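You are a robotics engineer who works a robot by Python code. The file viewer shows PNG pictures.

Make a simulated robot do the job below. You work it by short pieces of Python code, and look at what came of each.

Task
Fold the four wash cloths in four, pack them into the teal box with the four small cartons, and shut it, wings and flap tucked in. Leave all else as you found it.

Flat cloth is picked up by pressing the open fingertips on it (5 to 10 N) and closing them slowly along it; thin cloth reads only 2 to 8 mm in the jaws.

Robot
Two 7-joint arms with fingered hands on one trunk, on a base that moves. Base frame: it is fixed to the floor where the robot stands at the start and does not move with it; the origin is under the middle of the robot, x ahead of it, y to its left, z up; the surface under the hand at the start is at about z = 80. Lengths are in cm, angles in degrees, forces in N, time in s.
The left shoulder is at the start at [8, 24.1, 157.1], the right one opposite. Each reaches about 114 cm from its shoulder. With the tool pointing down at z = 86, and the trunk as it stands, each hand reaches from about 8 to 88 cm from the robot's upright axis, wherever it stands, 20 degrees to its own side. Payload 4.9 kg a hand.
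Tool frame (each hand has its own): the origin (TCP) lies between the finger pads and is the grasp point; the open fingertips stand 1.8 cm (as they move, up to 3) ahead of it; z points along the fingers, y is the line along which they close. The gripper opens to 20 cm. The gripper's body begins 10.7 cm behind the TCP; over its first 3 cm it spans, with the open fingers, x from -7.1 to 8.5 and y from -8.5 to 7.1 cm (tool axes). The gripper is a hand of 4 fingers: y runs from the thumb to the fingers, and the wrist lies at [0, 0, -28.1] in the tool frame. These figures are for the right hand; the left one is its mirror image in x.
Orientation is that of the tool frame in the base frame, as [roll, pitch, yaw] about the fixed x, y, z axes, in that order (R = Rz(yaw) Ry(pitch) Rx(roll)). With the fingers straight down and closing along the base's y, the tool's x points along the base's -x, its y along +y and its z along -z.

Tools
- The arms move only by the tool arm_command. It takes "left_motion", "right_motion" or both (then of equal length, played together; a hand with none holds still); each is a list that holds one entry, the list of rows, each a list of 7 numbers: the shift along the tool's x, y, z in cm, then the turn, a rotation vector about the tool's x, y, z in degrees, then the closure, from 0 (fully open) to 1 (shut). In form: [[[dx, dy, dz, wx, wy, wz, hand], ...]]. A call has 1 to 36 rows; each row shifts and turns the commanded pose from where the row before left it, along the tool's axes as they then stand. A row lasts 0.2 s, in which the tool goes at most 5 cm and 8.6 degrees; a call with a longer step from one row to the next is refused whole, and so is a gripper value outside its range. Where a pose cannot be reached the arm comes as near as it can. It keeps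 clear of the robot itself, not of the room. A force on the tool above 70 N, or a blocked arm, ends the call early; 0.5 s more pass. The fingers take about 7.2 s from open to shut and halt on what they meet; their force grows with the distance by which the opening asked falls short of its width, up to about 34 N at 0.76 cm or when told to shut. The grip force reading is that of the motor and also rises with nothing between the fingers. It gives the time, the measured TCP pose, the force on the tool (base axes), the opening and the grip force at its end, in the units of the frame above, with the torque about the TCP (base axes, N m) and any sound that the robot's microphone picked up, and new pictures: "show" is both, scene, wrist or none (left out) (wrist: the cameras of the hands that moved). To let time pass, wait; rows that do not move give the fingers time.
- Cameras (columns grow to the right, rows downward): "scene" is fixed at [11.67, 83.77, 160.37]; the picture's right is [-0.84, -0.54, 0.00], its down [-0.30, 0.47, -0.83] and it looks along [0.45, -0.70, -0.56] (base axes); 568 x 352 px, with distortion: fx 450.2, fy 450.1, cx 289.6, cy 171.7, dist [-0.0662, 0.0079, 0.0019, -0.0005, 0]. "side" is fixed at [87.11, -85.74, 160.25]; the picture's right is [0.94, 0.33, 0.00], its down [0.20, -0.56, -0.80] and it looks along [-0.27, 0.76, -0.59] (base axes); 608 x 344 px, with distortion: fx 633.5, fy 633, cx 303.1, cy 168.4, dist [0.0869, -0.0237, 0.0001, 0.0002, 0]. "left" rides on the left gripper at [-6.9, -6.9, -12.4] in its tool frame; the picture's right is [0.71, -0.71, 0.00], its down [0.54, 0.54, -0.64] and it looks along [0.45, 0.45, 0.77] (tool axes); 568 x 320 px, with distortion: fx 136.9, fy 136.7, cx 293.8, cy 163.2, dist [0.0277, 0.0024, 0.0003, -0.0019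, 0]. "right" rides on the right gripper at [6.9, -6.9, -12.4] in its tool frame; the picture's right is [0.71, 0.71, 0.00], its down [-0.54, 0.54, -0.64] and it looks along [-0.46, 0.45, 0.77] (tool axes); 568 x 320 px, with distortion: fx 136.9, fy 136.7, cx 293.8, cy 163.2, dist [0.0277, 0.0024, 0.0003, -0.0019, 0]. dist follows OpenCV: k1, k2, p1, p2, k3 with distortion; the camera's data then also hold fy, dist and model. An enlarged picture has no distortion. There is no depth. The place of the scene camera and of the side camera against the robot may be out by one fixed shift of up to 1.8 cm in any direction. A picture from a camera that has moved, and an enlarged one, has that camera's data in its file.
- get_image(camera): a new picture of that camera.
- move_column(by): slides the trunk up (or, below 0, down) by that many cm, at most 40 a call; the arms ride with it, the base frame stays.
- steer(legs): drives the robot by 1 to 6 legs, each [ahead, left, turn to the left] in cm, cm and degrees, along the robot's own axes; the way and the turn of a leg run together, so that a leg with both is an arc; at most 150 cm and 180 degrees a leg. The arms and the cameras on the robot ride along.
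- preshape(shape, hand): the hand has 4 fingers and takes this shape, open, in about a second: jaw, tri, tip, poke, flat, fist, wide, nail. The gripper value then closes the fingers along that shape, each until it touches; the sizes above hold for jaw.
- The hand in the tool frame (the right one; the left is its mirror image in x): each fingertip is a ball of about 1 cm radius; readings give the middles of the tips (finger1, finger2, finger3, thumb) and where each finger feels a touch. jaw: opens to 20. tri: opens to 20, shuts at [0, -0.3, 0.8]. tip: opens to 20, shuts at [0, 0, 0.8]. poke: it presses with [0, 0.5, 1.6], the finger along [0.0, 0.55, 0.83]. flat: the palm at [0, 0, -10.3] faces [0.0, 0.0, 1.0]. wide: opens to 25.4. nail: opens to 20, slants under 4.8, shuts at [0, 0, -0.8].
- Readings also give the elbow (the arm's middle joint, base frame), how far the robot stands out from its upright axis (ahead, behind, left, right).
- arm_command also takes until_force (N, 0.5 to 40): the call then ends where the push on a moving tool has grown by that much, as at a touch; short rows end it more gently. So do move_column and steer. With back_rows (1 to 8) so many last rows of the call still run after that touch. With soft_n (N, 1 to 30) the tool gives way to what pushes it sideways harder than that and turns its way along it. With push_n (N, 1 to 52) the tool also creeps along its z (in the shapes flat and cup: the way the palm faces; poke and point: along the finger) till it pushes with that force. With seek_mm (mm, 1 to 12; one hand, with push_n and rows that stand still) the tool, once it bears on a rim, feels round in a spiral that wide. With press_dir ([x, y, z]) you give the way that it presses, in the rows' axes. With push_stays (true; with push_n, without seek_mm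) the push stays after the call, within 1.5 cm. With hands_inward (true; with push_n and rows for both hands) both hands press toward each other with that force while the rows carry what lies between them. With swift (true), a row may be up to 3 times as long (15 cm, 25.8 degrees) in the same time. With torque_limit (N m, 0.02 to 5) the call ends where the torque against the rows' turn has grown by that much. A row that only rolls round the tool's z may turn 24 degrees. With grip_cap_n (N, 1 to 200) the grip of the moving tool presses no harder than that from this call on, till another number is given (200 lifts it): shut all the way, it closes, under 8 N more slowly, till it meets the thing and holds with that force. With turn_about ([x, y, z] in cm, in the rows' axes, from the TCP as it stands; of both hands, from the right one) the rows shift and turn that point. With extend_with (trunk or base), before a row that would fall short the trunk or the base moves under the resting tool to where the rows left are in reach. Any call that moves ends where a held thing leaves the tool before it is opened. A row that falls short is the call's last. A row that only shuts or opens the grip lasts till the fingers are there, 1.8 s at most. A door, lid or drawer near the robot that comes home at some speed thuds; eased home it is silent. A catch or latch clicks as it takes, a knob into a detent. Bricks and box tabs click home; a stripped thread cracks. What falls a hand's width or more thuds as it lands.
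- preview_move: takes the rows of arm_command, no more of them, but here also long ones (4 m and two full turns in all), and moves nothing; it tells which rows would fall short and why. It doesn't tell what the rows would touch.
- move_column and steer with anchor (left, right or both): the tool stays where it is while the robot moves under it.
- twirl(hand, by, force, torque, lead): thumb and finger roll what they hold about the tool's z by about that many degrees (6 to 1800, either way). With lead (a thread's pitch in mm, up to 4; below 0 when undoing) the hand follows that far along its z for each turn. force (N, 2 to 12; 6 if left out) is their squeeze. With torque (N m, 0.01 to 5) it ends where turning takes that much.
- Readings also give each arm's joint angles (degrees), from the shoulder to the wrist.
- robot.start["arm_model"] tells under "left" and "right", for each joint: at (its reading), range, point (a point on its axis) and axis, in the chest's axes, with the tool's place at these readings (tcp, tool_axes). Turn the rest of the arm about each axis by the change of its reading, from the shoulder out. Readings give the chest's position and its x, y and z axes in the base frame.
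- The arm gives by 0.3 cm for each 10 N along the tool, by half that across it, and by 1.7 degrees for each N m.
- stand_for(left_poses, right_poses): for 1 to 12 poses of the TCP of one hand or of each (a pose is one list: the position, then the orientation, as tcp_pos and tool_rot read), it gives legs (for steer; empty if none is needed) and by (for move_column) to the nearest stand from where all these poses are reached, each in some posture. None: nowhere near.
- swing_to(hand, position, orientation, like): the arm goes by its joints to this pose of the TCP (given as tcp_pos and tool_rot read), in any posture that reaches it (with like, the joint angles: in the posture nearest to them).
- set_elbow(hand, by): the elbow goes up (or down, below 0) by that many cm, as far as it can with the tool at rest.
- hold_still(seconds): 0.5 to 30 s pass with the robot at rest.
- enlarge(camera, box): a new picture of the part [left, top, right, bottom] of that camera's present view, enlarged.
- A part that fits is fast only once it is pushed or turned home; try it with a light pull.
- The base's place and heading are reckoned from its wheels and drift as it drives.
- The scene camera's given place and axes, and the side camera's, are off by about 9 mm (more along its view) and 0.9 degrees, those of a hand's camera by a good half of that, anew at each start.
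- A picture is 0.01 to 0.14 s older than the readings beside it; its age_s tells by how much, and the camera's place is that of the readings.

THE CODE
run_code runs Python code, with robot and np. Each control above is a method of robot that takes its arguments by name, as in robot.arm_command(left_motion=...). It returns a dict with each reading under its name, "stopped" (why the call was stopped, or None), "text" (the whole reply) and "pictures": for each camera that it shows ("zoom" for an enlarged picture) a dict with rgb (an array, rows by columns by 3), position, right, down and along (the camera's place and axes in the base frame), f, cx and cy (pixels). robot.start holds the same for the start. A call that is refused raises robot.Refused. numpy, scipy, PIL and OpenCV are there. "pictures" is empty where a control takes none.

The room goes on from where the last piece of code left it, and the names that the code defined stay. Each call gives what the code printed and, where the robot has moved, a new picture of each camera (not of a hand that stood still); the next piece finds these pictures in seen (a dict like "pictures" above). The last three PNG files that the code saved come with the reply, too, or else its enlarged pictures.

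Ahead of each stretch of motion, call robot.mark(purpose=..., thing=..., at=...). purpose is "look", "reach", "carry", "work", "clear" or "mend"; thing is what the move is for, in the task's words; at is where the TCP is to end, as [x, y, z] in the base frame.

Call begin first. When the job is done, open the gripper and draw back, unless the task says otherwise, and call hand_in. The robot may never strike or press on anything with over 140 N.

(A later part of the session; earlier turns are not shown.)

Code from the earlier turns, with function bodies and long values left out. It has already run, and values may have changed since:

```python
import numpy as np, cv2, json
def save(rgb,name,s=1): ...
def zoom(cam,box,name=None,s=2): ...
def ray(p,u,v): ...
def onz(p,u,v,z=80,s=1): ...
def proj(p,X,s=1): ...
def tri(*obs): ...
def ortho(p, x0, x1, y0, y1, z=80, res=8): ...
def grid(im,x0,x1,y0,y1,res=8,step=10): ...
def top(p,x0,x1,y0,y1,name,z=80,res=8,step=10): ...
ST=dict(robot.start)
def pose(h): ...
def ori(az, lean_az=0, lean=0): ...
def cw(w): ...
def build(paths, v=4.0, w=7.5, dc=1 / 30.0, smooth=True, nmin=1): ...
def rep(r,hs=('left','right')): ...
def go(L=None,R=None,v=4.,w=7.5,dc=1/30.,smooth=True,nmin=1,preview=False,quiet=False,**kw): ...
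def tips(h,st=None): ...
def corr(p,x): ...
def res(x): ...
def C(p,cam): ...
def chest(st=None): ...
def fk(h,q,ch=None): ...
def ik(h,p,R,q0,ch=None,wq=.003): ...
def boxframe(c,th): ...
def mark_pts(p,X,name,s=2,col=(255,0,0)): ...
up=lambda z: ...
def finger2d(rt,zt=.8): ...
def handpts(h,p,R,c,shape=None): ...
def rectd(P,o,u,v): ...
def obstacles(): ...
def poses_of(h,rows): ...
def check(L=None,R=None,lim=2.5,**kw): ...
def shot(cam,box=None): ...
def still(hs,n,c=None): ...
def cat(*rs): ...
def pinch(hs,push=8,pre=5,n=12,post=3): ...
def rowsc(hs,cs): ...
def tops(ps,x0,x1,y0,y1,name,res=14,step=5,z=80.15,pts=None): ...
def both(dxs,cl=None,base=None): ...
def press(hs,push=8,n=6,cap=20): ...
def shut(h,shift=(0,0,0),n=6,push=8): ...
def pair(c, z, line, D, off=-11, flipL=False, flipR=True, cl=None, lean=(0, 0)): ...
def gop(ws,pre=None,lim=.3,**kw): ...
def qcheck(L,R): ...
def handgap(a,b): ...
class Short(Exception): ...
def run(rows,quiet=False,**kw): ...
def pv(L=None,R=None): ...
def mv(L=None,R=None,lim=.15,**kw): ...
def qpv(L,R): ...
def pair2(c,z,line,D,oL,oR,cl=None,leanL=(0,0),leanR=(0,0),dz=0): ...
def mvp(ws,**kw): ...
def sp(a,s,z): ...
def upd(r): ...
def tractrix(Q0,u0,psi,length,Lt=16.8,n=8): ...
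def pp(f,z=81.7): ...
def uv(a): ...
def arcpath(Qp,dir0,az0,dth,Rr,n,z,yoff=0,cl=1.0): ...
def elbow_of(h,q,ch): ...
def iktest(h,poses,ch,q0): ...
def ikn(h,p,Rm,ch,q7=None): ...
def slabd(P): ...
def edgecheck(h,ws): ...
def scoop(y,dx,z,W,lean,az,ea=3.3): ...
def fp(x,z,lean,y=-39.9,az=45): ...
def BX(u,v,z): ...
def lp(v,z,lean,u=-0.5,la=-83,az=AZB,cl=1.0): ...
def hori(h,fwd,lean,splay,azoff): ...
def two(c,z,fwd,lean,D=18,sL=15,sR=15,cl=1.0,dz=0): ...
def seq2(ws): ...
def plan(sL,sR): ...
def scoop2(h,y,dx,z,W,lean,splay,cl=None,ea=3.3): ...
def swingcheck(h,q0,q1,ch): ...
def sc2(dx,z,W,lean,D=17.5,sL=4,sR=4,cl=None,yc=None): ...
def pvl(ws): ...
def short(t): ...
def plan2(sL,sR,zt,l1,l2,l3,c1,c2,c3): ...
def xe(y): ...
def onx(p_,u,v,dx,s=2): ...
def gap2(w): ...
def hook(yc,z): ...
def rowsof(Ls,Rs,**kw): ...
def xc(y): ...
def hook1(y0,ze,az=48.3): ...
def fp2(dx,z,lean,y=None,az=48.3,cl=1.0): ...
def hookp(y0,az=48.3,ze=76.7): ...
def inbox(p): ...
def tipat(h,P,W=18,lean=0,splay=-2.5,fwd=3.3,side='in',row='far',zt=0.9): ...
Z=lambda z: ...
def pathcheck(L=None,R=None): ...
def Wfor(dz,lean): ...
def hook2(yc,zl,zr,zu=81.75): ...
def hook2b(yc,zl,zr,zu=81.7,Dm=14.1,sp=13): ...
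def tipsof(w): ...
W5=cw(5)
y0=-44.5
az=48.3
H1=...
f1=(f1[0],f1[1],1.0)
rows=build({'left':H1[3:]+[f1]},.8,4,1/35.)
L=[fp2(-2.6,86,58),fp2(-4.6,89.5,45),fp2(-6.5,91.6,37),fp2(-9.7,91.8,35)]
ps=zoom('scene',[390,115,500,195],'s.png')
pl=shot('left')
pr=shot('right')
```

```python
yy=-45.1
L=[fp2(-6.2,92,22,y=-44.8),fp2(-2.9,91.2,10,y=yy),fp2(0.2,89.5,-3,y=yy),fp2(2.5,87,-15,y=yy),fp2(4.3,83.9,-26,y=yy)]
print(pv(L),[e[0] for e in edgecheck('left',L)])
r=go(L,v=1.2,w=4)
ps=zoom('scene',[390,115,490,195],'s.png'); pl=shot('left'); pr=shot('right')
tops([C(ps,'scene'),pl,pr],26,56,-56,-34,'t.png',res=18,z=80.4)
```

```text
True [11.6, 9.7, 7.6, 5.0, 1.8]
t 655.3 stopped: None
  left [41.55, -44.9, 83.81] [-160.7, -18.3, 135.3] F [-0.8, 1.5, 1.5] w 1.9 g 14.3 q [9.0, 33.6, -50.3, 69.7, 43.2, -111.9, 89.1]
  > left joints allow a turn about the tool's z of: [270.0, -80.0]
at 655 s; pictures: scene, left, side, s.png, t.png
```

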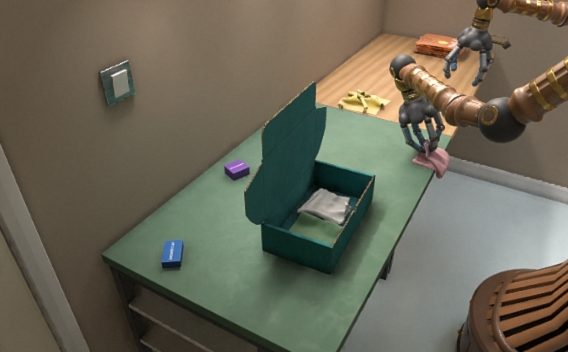

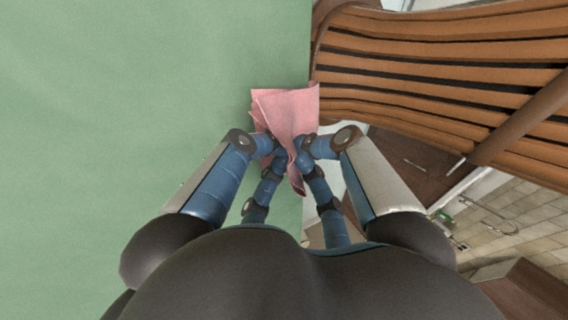

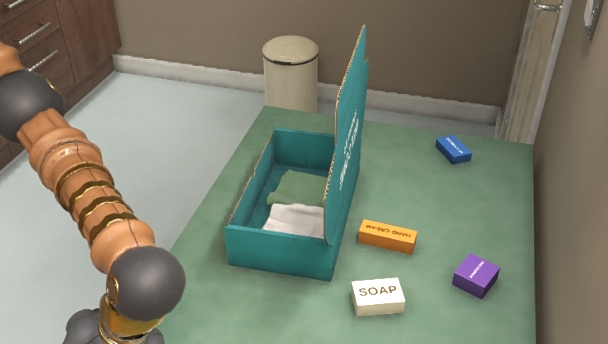

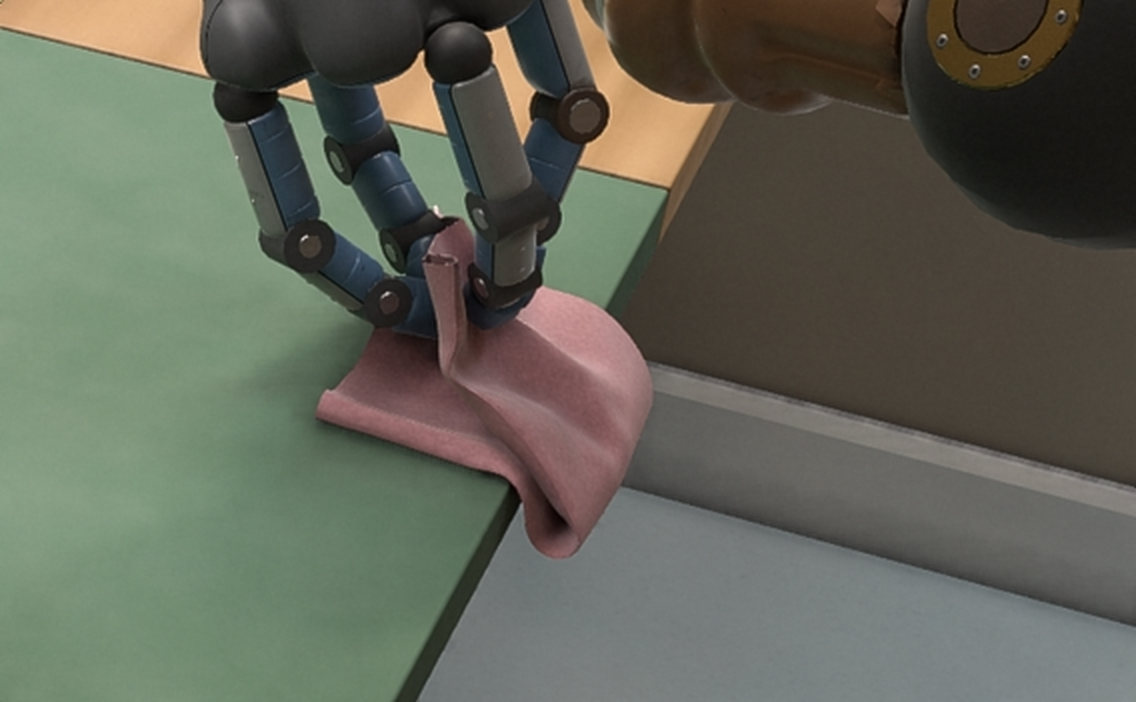

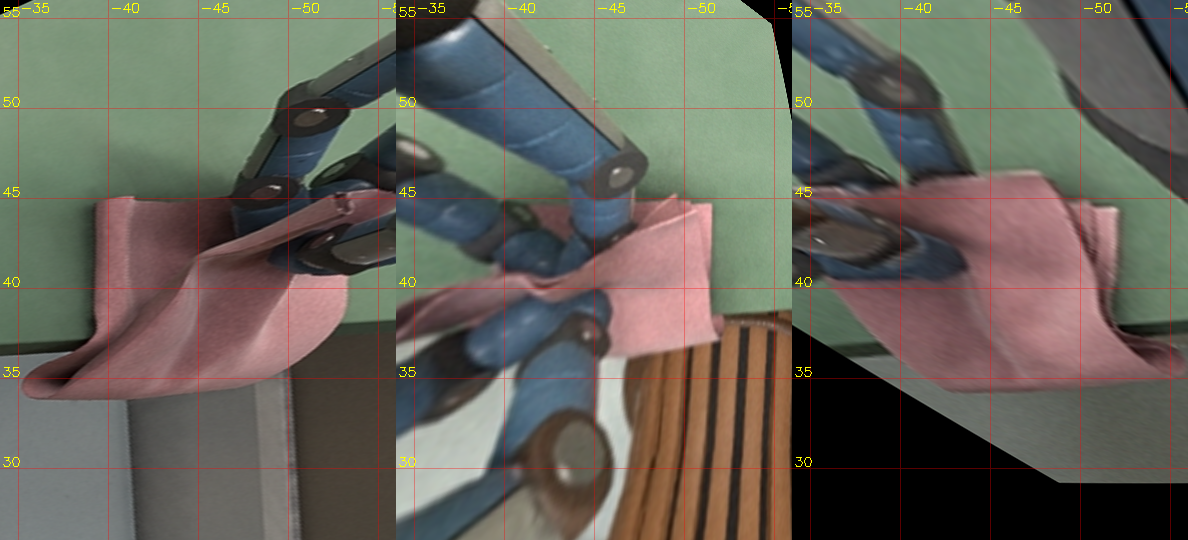

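```python
robot.mark(purpose='clear',thing='pink wash cloth',at=[46,-44.6,89])
r=run(rowsc(['left'],[W5]),quiet=True)
L=[fp2(6.8,84,-22,y=yy,cl=W5),fp2(8.5,85.5,-12,y=yy,cl=W5),fp2(8.0,89,2,y=yy,cl=W5)]
r=go(L,v=[0.8,1.0,2.0],w=4)
ps=zoom('scene',[400,130,480,195],'s.png'); pl=shot('left'); pr=shot('right')
tops([C(ps,'scene'),pl,pr],26,56,-56,-34,'t.png',res=18,z=80.8)
```

```text
t 658.8 stopped: None
  left [45.34, -44.55, 89.09] [178.6, 1.7, 138.1] F [1.7, 3.4, -0.2] w 4.86 g 0.0 q [20.2, 26.0, -59.3, 96.3, 21.9, -106.8, 91.3]
  > left joints allow a turn about the tool's z of: [300.0, -90.0]
at 659 s; pictures: scene, left, side, s.png, t.png
```

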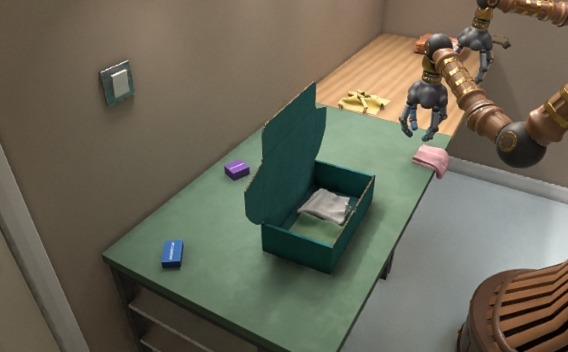

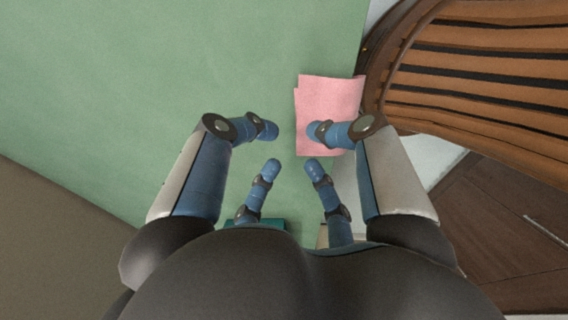

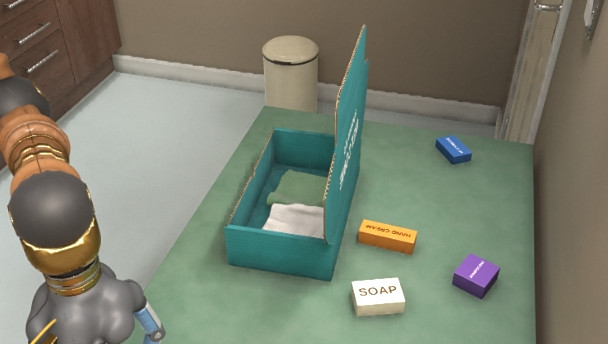

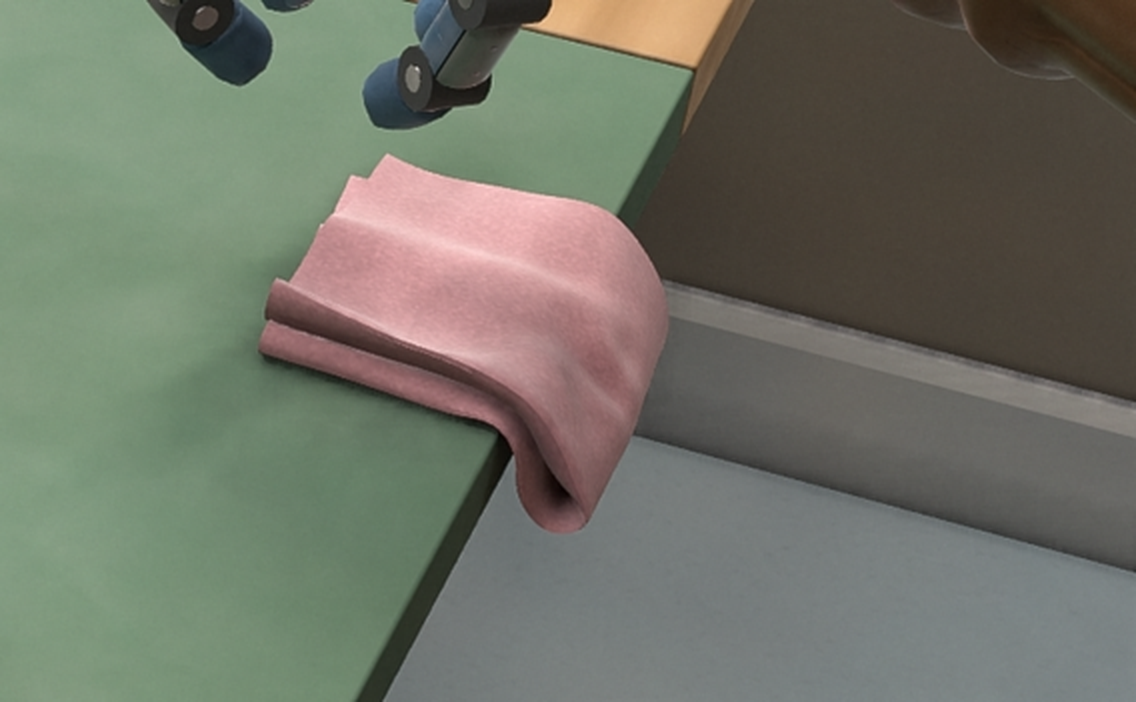

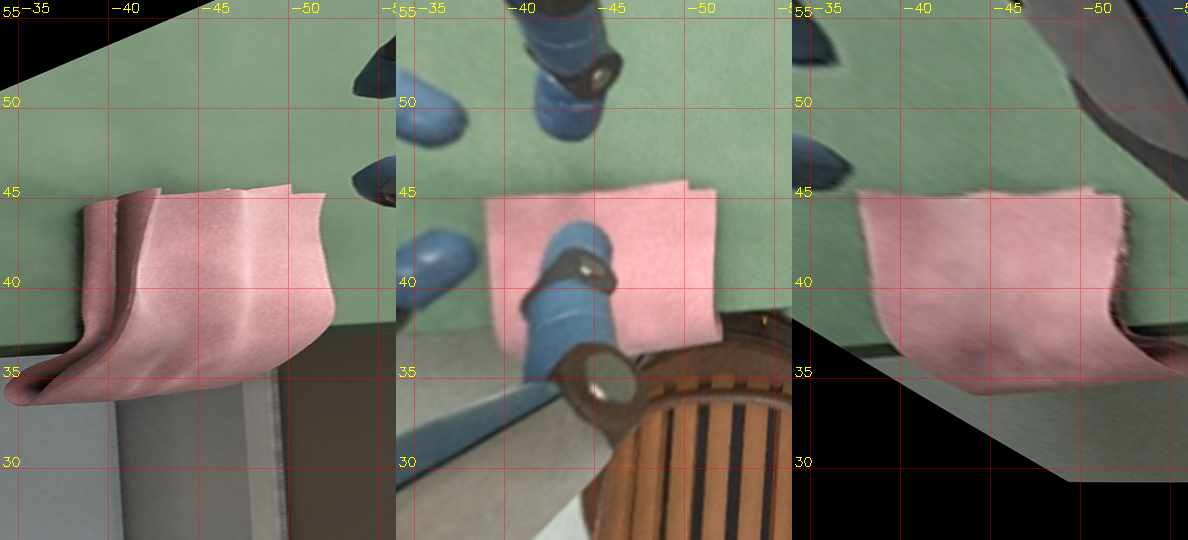

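```python
y0=-45.3
pre=scoop(y0,-6.0,74.8,10.2,78,48.3)
L=[(np.array([38,y0,91.]),ori(48.3,3.3,24),cw(7)),(np.array([30.3,y0,86.]),ori(48.3,3.3,54),cw(9)),(np.array([29.5,y0,81.]),ori(48.3,3.3,72),cw(10)),pre]
pc=pathcheck(L); print(pc,pv(L))
robot.mark(purpose='reach',thing='folded pink wash cloth',at=[round(float(a),1) for a in pre[0]])
r=go(L,v=[3,3,3,2],w=6)
pl=zoom('left',[150,60,440,240],'l.png')
```

```text
{'left': [7.2, 7.4, 7.5, 7.7, 7.8, 8.1, 7.5, 7.1, 6.8, 6.8, 6.9, 7.2, 7.7, 7.8, 7.6, 7.2, 6.7, 6.4, 5.0, 4.3]} True
t 664.1 stopped: None
  left [31.42, -45.65, 79.17] [106.9, 43.5, 105.2] F [4.7, 0.6, -0.3] w 9.96 g 0.0 q [-17.1, -22.0, -27.5, 87.8, -103.7, -48.2, 153.1]
  > left joints allow a turn about the tool's z of: [110.0, -20.0]
at 664 s; pictures: scene, left, side, l.png
```

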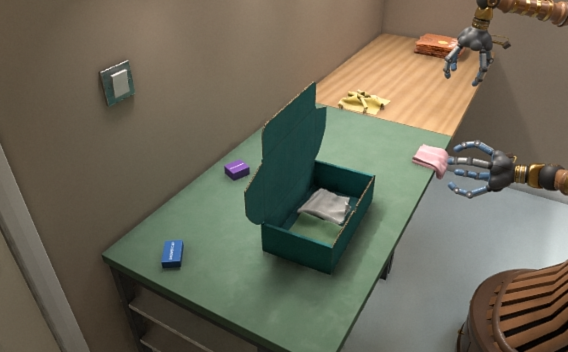

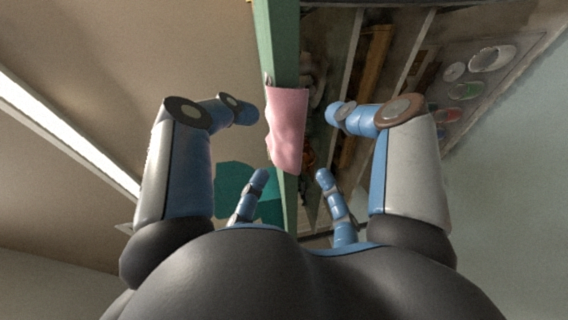

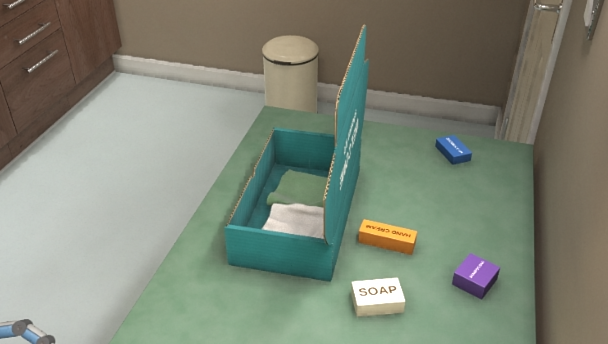

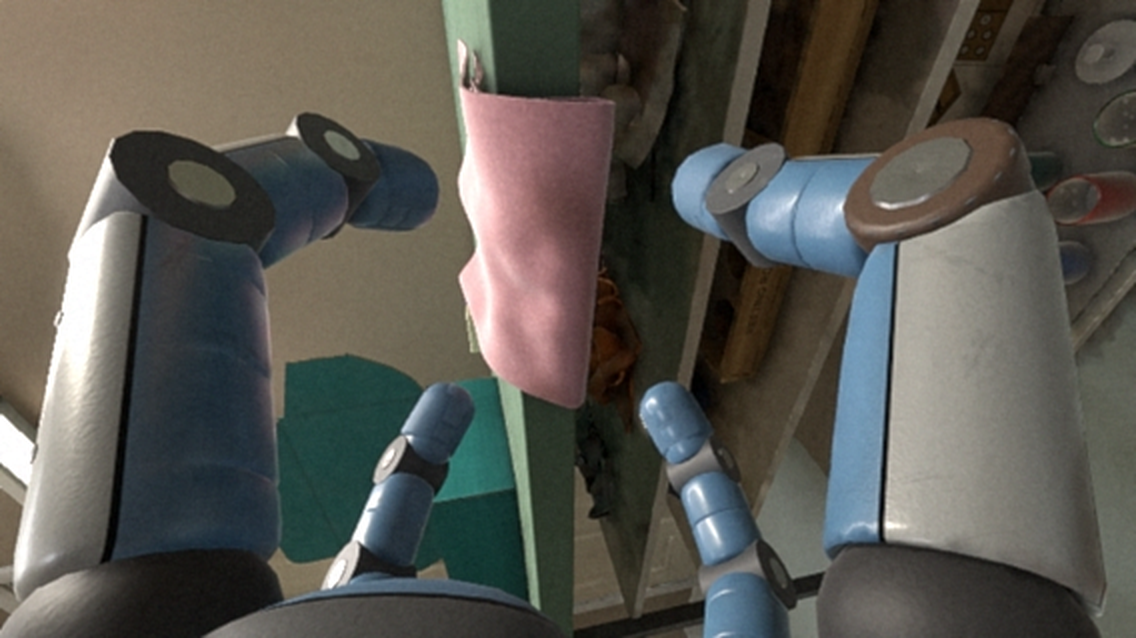

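```python
for nm,u,v in (('R',614,102),('mid',600,250),('L',582,405),('edge bot',579,40)):
    print(nm,[np.round(onx(pl,u,v,dx),1) for dx in(0,-1,-2,-3)])
HP=hookp(y0); print([e[0] for e in edgecheck('left',HP)],pv(HP))
```

```text
R [array([ 37.7, -51. ,  76. ]), array([ 36.7, -51.3,  76.4]), array([ 35.7, -51.6,  76.7]), array([ 34.7, -51.9,  77. ])]
mid [array([ 37.3, -45.5,  76.3]), array([ 36.4, -46.1,  76.6]), array([ 35.4, -46.7,  76.9]), array([ 34.5, -47.3,  77.2])]
L [array([ 36.8, -36.5,  76.9]), array([ 35.9, -37.6,  77.1]), array([ 34.9, -38.7,  77.4]), array([ 34. , -39.8,  77.7])]
edge bot [array([ 37.8, -52.9,  77.3]), array([ 36.8, -53.1,  77.6]), array([ 35.8, -53.2,  77.8]), array([ 34.8, -53.4,  78.1])]
[1.6, 0.6, 0.1, 0.0, 0.3, 0.3, 0.2, 0.6] True
at 664 s; pictures: scene, side
```

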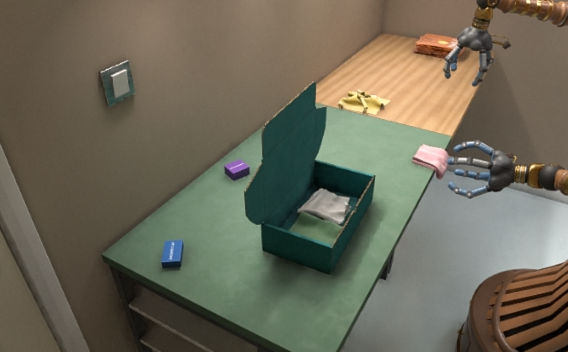

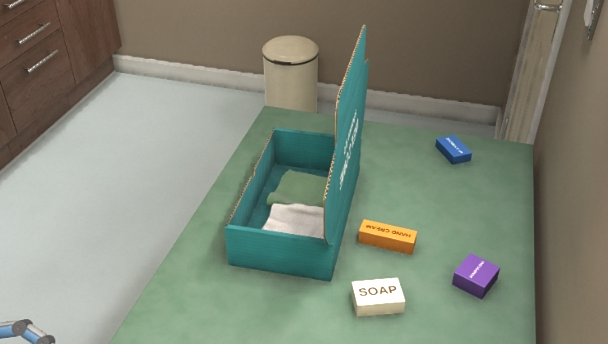

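```python
az=48.3
HP=[scoop(y0,-3,74.6,10.7,80,az),scoop(y0,0.8,74.7,10.7,80,az),scoop(y0,0.8,75.65,9.8,80,az),scoop(y0,-0.5,75.8,9.4,80,az),scoop(y0,-1.4,76.6,8.7,80,az),scoop(y0,-1.4,78.2,7.6,78,az),scoop(y0,-1.3,80,5.9,75,az),scoop(y0,-1.1,81.2,4.2,70,az)]
print([e[0] for e in edgecheck('left',HP)],pv(HP))
r=go(HP[:3],v=[1.5,1.2,0.6],w=4)
pl=zoom('left',[150,60,440,240],'l.png'); ps=zoom('scene',[400,135,480,195],'s.png')
```

```text
[2.7, 1.1, 0.1, 0.1, 0.4, 0.3, 0.2, 0.6] True
t 666.0 stopped: None
  left [38.03, -45.3, 79.9] [104.1, 44.1, 103.3] F [3.8, 2.2, -2.3] w 9.83 g 0.1 q [-17.0, -16.2, -24.7, 84.5, -103.1, -45.6, 153.8]
  > left joints allow a turn about the tool's z of: [210.0, -20.0]
at 666 s; pictures: scene, left, side, l.png, s.png
```

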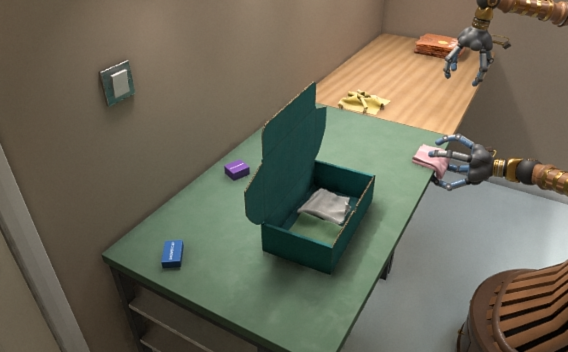

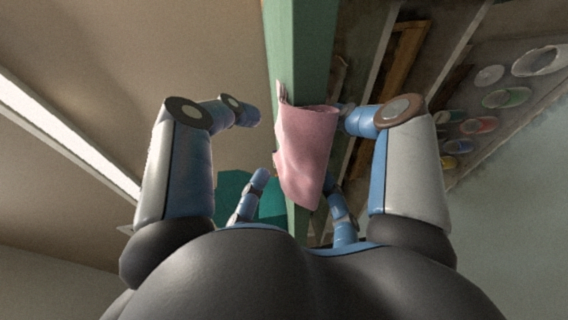

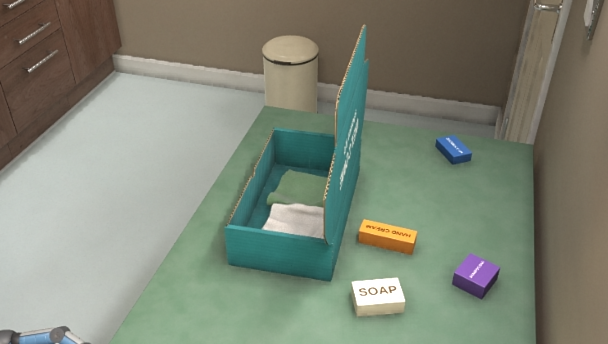

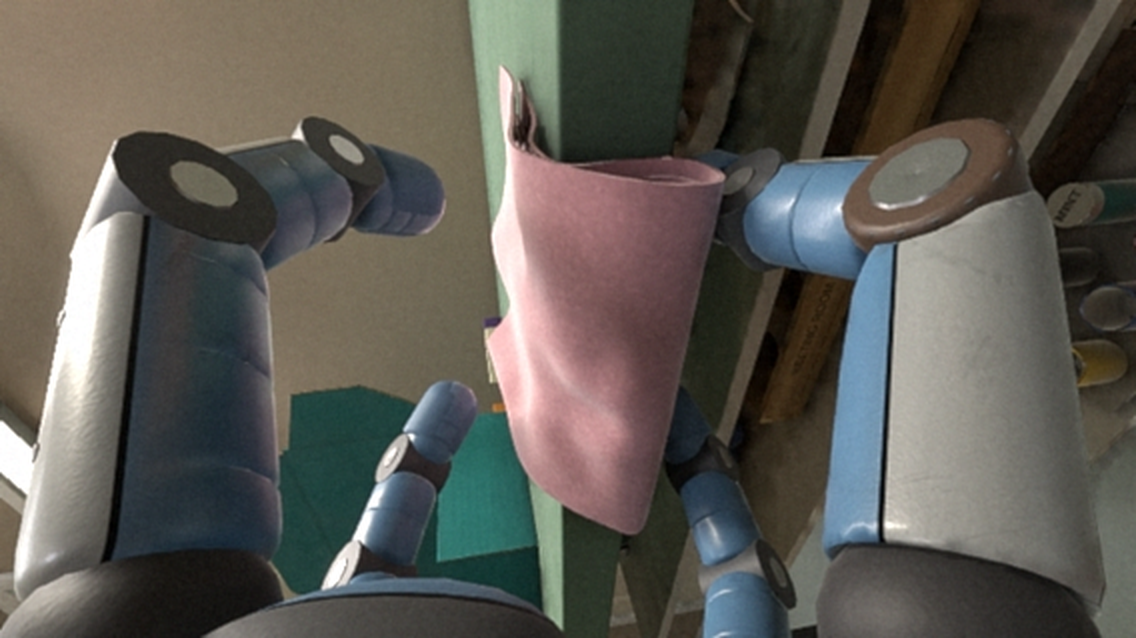

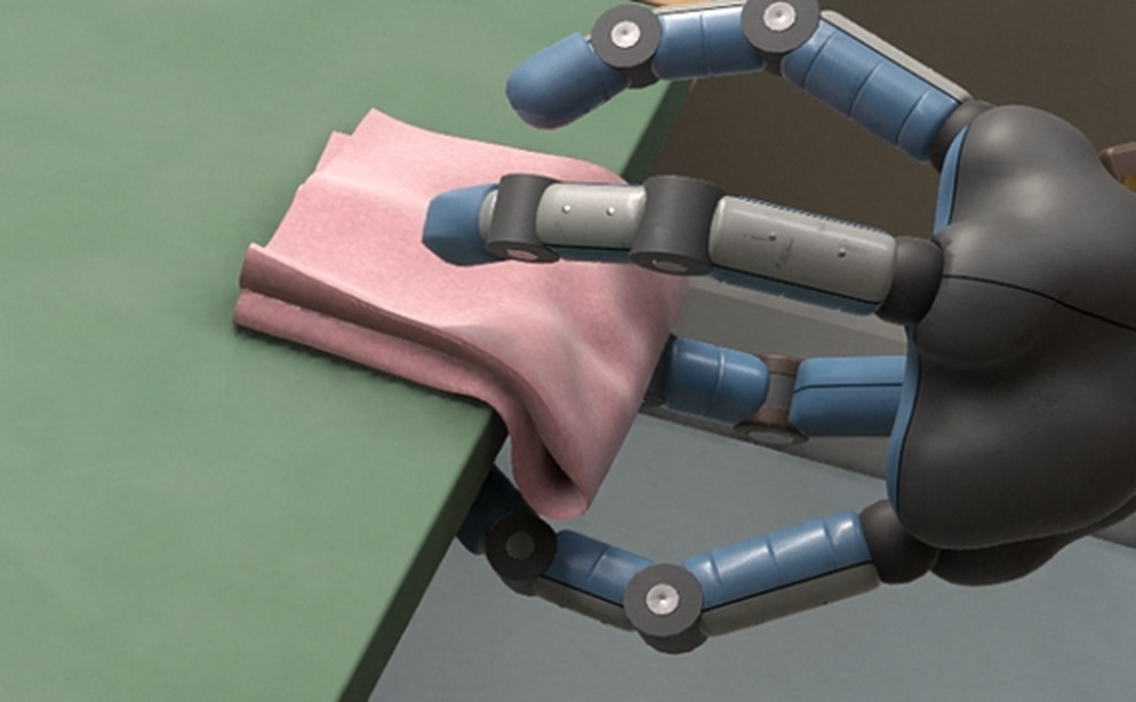

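```python
f1=scoop(y0,-0.9,81.9,1.8,68,az); f1=(f1[0],f1[1],1.0)
rows=build({'left':HP[3:]+[f1]},.8,4,1/35.)
rows['left']+=[[0,0,0,0,0,0,1.0]]*8
r=run(rows,grip_cap_n=14)
pl=zoom('left',[200,90,390,220],'l.png'); ps=zoom('scene',[400,125,480,190],'s.png')
pb=zoom('scene',[260,140,390,260],'b.png')
```

```text
t 671.7 stopped: None
  left [36.2, -45.33, 83.46] [119.3, 41.1, 113.6] F [4.0, 2.8, -1.2] w 2.41 g 14.2 q [-9.9, -22.3, -28.3, 100.9, -77.7, -41.2, 123.5]
  > left joints allow a turn about the tool's z of: [300.0, -50.0]
at 672 s; pictures: scene, left, side, l.png, s.png, b.png
```

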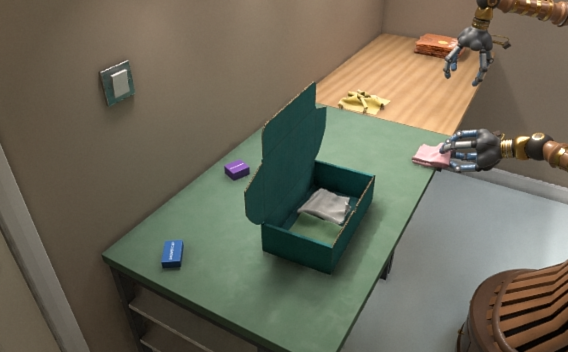

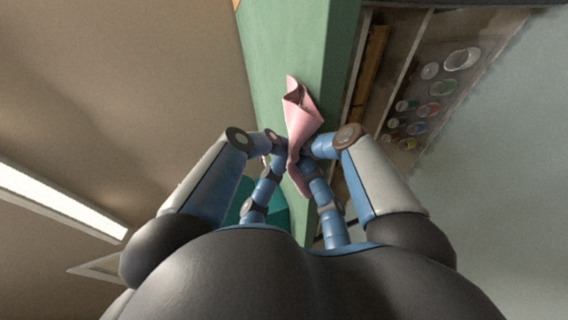

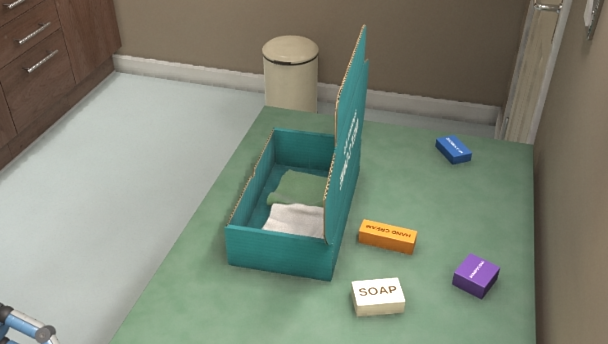

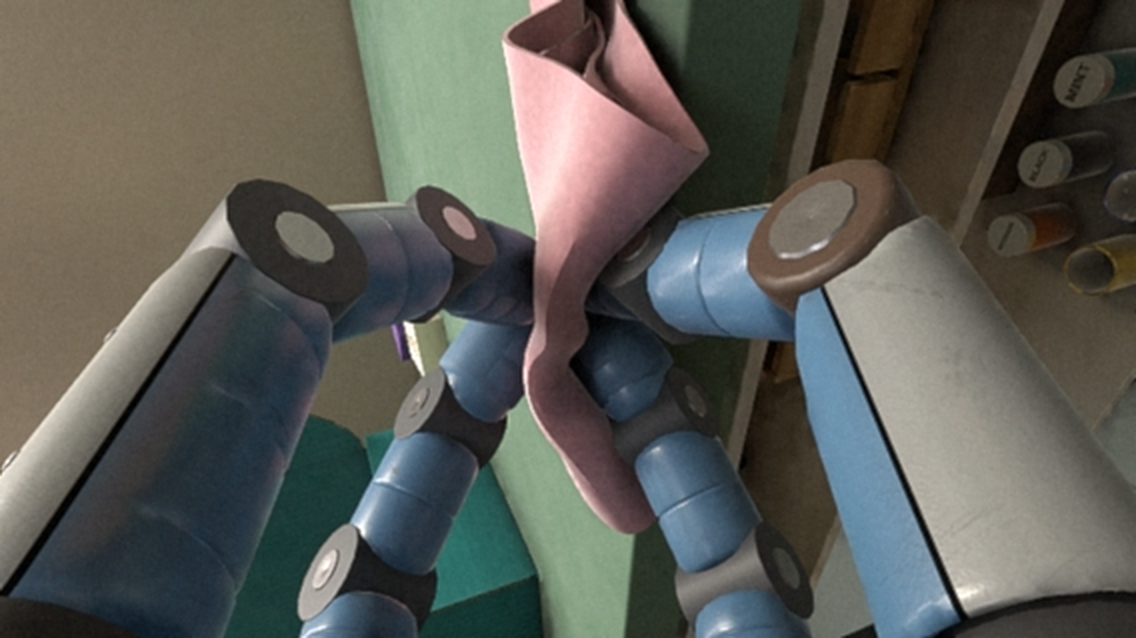

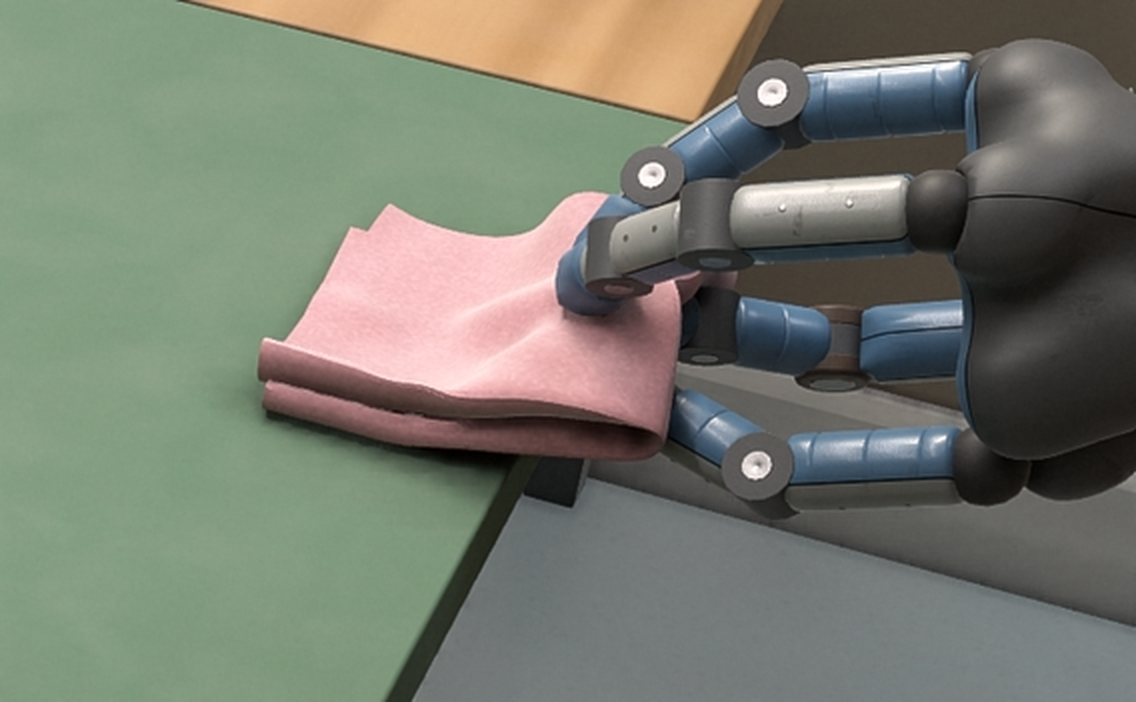

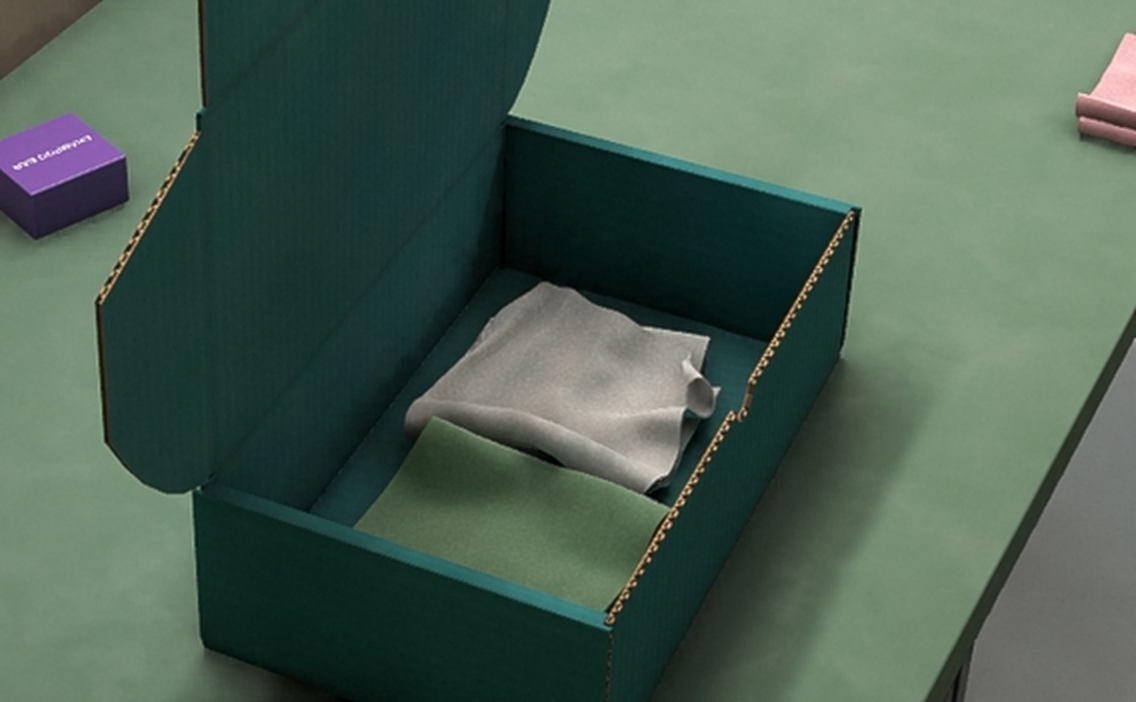

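```python
L=[(np.array([36.8,-45.3,88.]),ori(48.3,3.3,50),1.0),(np.array([39.5,-42,94.]),ori(42,3.3,22),1.0),(np.array([45,-29,101.]),ori(8,3.3,5),1.0),(BX(-2,-10,103),ori(-30,0,0),1.0),lp(4,102,0,u=-1,la=97),lp(10.8,98,0,u=-0.7,la=97),lp(11.4,94.5,0,u=-0.6,la=97)]
lay=[lp(11.6,92,0,la=97),lp(10.3,90.5,10,la=97),lp(7.3,87.9,22,la=97),lp(4.0,85.8,32,la=97)]
print(check(L+lay),pv(L+lay))
robot.mark(purpose='carry',thing='folded pink wash cloth into the teal box',at=[round(float(a),1) for a in lay[-1][0]])
r=go(L,v=[2,2.5,3.2,3.2,3,2.2,1.2],w=5)
print(ST['left_elbow'])
ps=zoom('scene',[260,130,390,260],'s.png'); pd=zoom('side',[200,100,400,290],'d.png')
```

```text
near (of 57 ): {('left', 'front'): (1.7, 55), ('left', 'bL'): (2.2, 49), ('left', 'wings'): (2.2, 48), ('left', 'table'): (-0.4, 0)}
-0.4 True
t 684.4 stopped: None
  left [52.37, 14.4, 94.31] [-179.7, 0.0, 52.2] F [1.9, 2.1, 0.8] w 2.38 g 14.5 q [-5.4, 57.1, 76.2, 73.2, -54.7, -91.9, -101.4]
  > left joints allow a turn about the tool's z of: [80.0, -280.0]
[30.5, -21.1, 123.6]
at 685 s; pictures: scene, left, side, s.png, d.png
```

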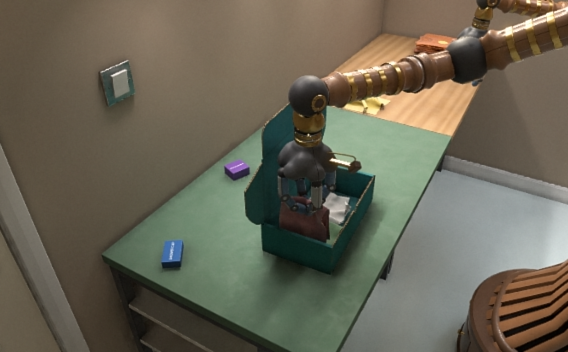

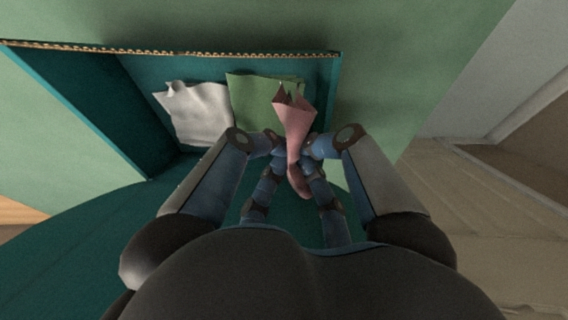

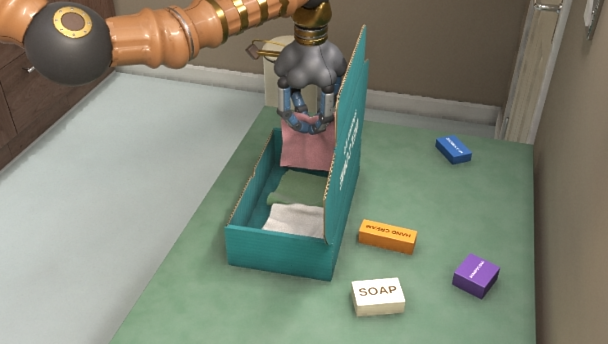

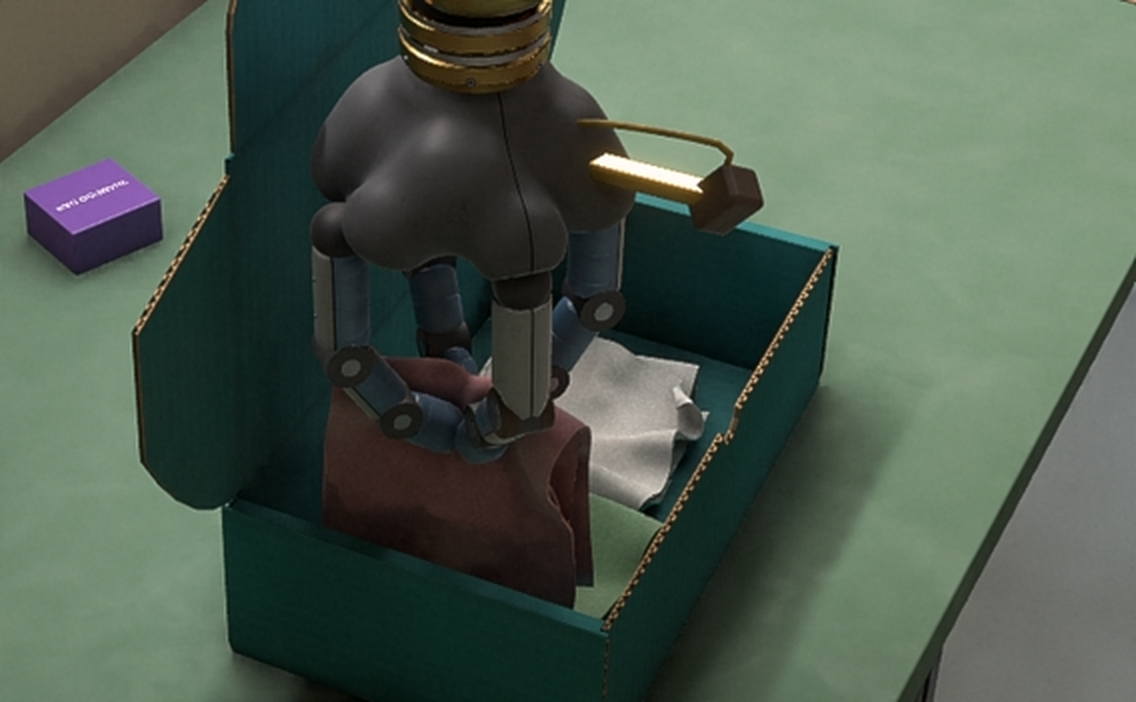

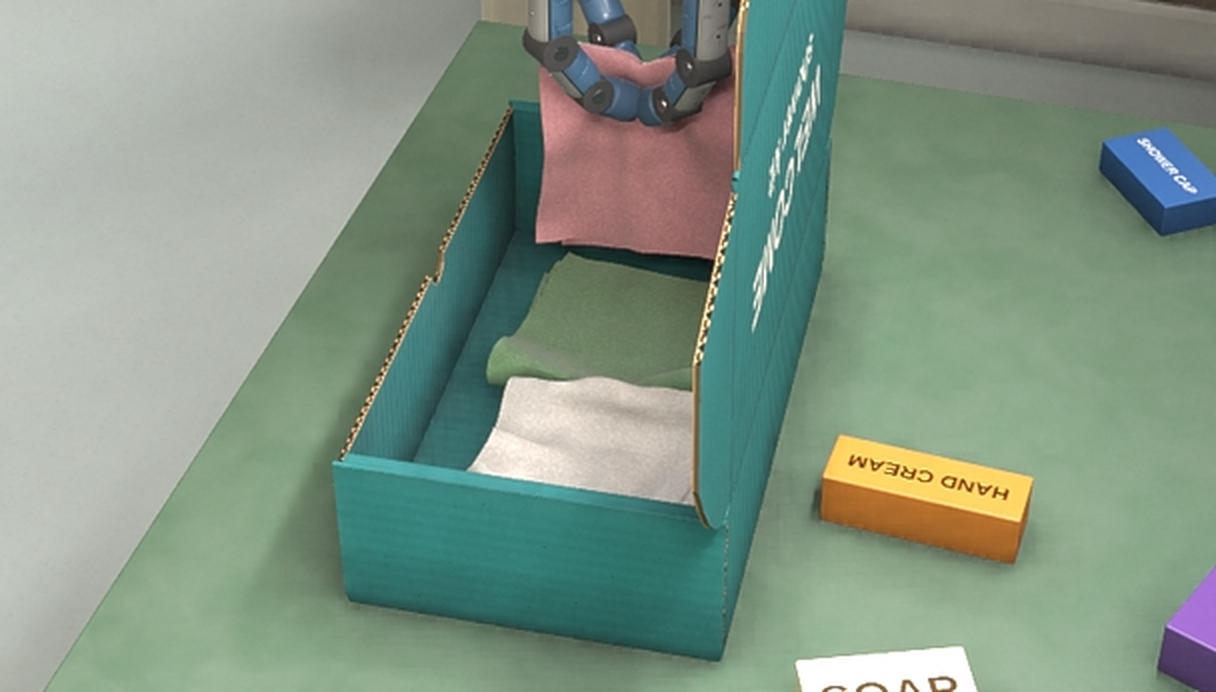

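```python
X,e=tri((C(ps,'scene'),593,586,2),(C(pd,'side'),537,242,2)); print(X,e,inbox(X))
pl=shot('left'); 
for nm,u,v in(('g outer front',303,76),('g inner front',226,73)): 
    P=onz(pl,u,v,81.3); print(nm,inbox(P))
print(inbox(onz(pl,342,52,88.9)),inbox(onz(pl,2,41,88.9)))
r=go(lay,v=[0.8,0.8,1.0,1.0],w=4)
ps=zoom('scene',[260,130,390,260],'s.png'); pd=zoom('side',[200,100,400,290],'d.png')
```

```text
[47.73 11.04 84.6 ] [0.08051495502486604, 0.08051495502488194] [-5.5  8.6]
g outer front [-6.8 12.9]
g inner front [-7.  1.]
[-9.8 16.2] [ -9.4 -14.5]
t 688.6 stopped: None
  left [53.15, 6.98, 85.86] [-156.3, -21.9, 46.9] F [0.7, 2.5, -0.1] w 2.38 g 13.9 q [-27.0, 40.7, 72.0, 73.8, -65.9, -72.3, -73.2]
  > left joints allow a turn about the tool's z of: [100.0, -250.0]
at 689 s; pictures: scene, left, side, s.png, d.png
```

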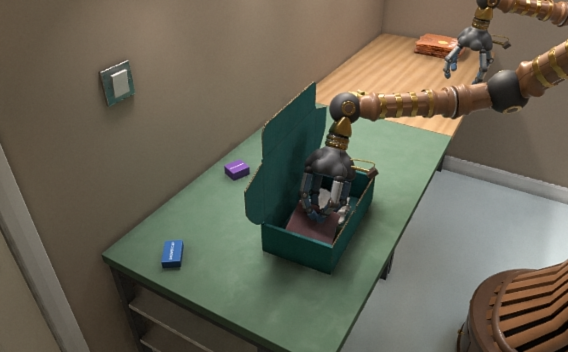

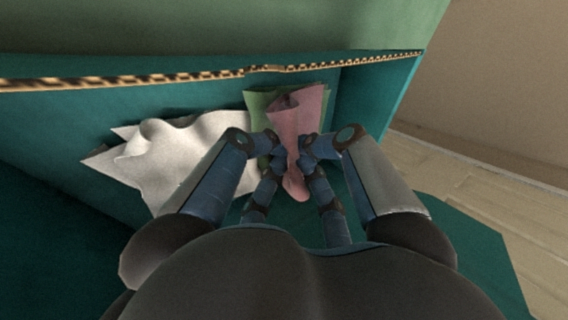

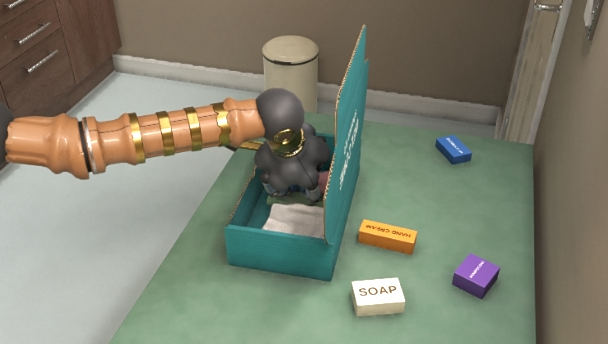

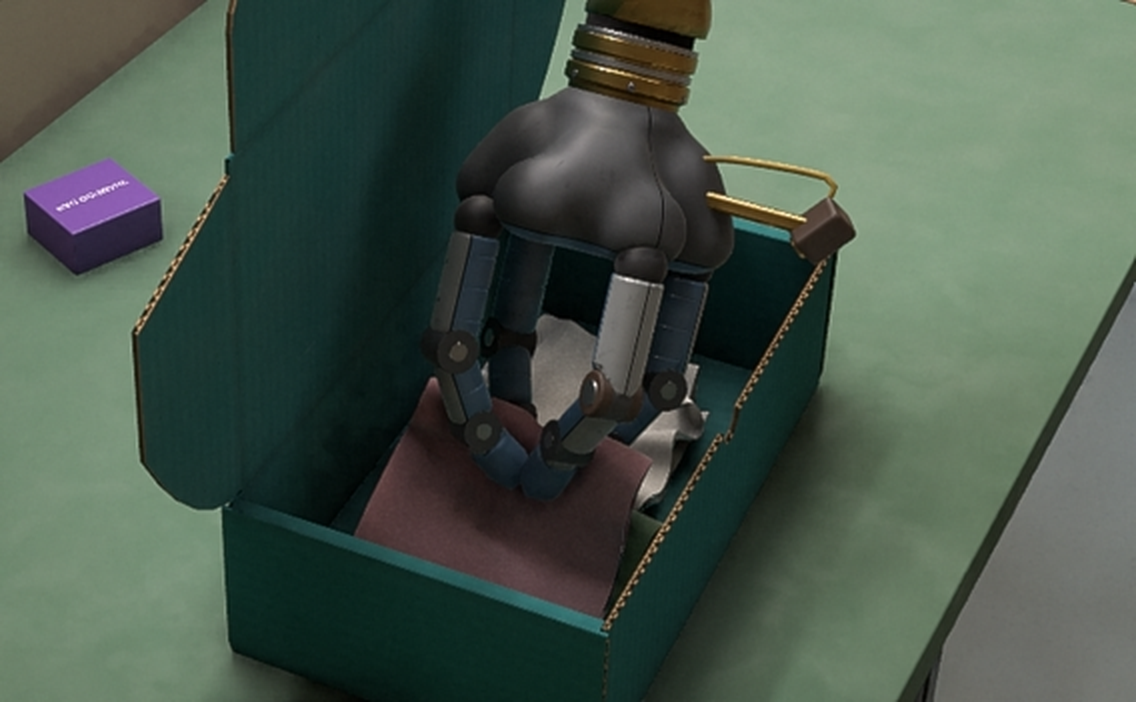

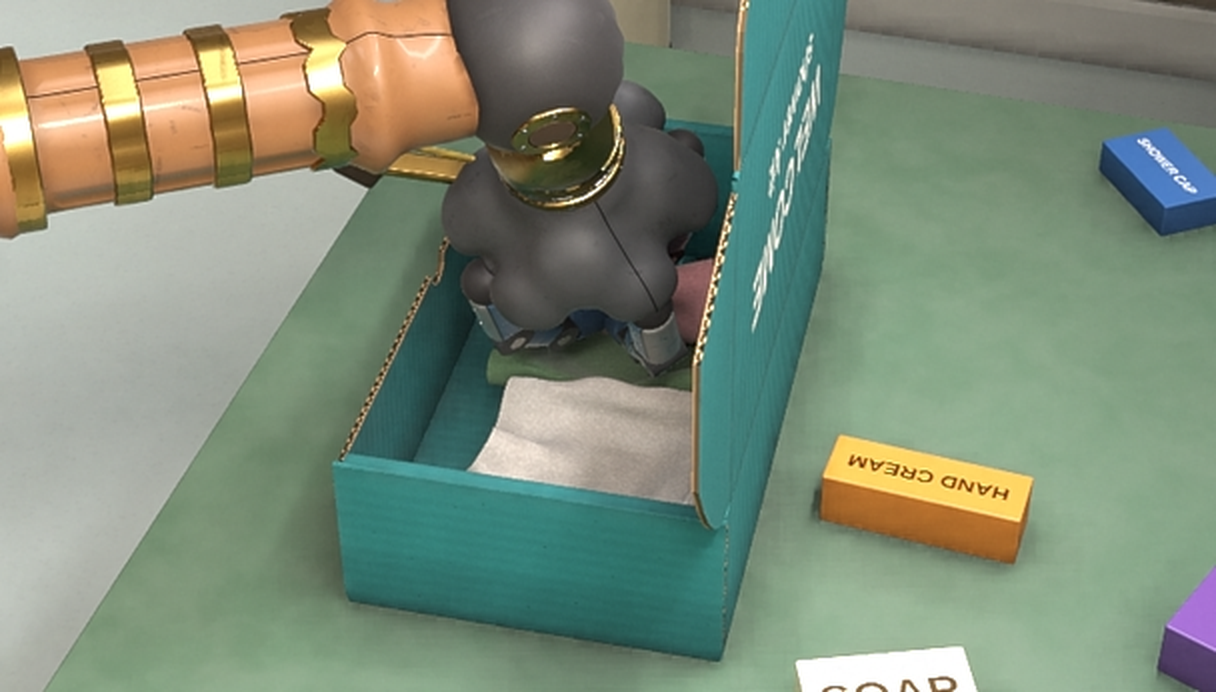

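```python
W45=cw(4.5)
L=[lp(1.0,86.0,30,la=97,cl=W45),lp(-1.3,87.6,20,la=97,cl=W45),lp(-2,93,5,la=97,cl=W45),lp(-4,101,0,u=-1.5,la=97,cl=W45)]
print(check(L),pv(L))
robot.mark(purpose='clear',thing='folded pink wash cloth',at=[round(float(a),1) for a in L[-1][0]])
r=run(rowsc(['left'],[W45]),quiet=True)
r=go(L,v=[0.8,1.0,2.0,2.5],w=4)
print(ST['left_elbow'])
ps=zoom('scene',[260,140,390,260],'s.png'); pd=zoom('side',[200,100,400,290],'d.png'); pl=shot('left'); save(pl['rgb'],'l.png',2)
```

```text
near (of 13 ): {('left', 'front'): (1.2, 1), ('left', 'back'): (2.2, 1), ('left', 'lid'): (2.2, 1), ('left', 'wings'): (1.7, 1)}
1.2 True
t 693.7 stopped: None
  left [53.19, -0.73, 101.06] [-179.8, 0.0, 52.0] F [0.0, 2.7, -1.3] w 4.45 g 0.1 q [-24.9, 57.4, 77.1, 90.4, -56.8, -101.0, -97.0]
  > left joints allow a turn about the tool's z of: [90.0, -270.0]
[28.7, -33.9, 123.7]
at 694 s; pictures: scene, left, side, s.png, d.png, l.png
```

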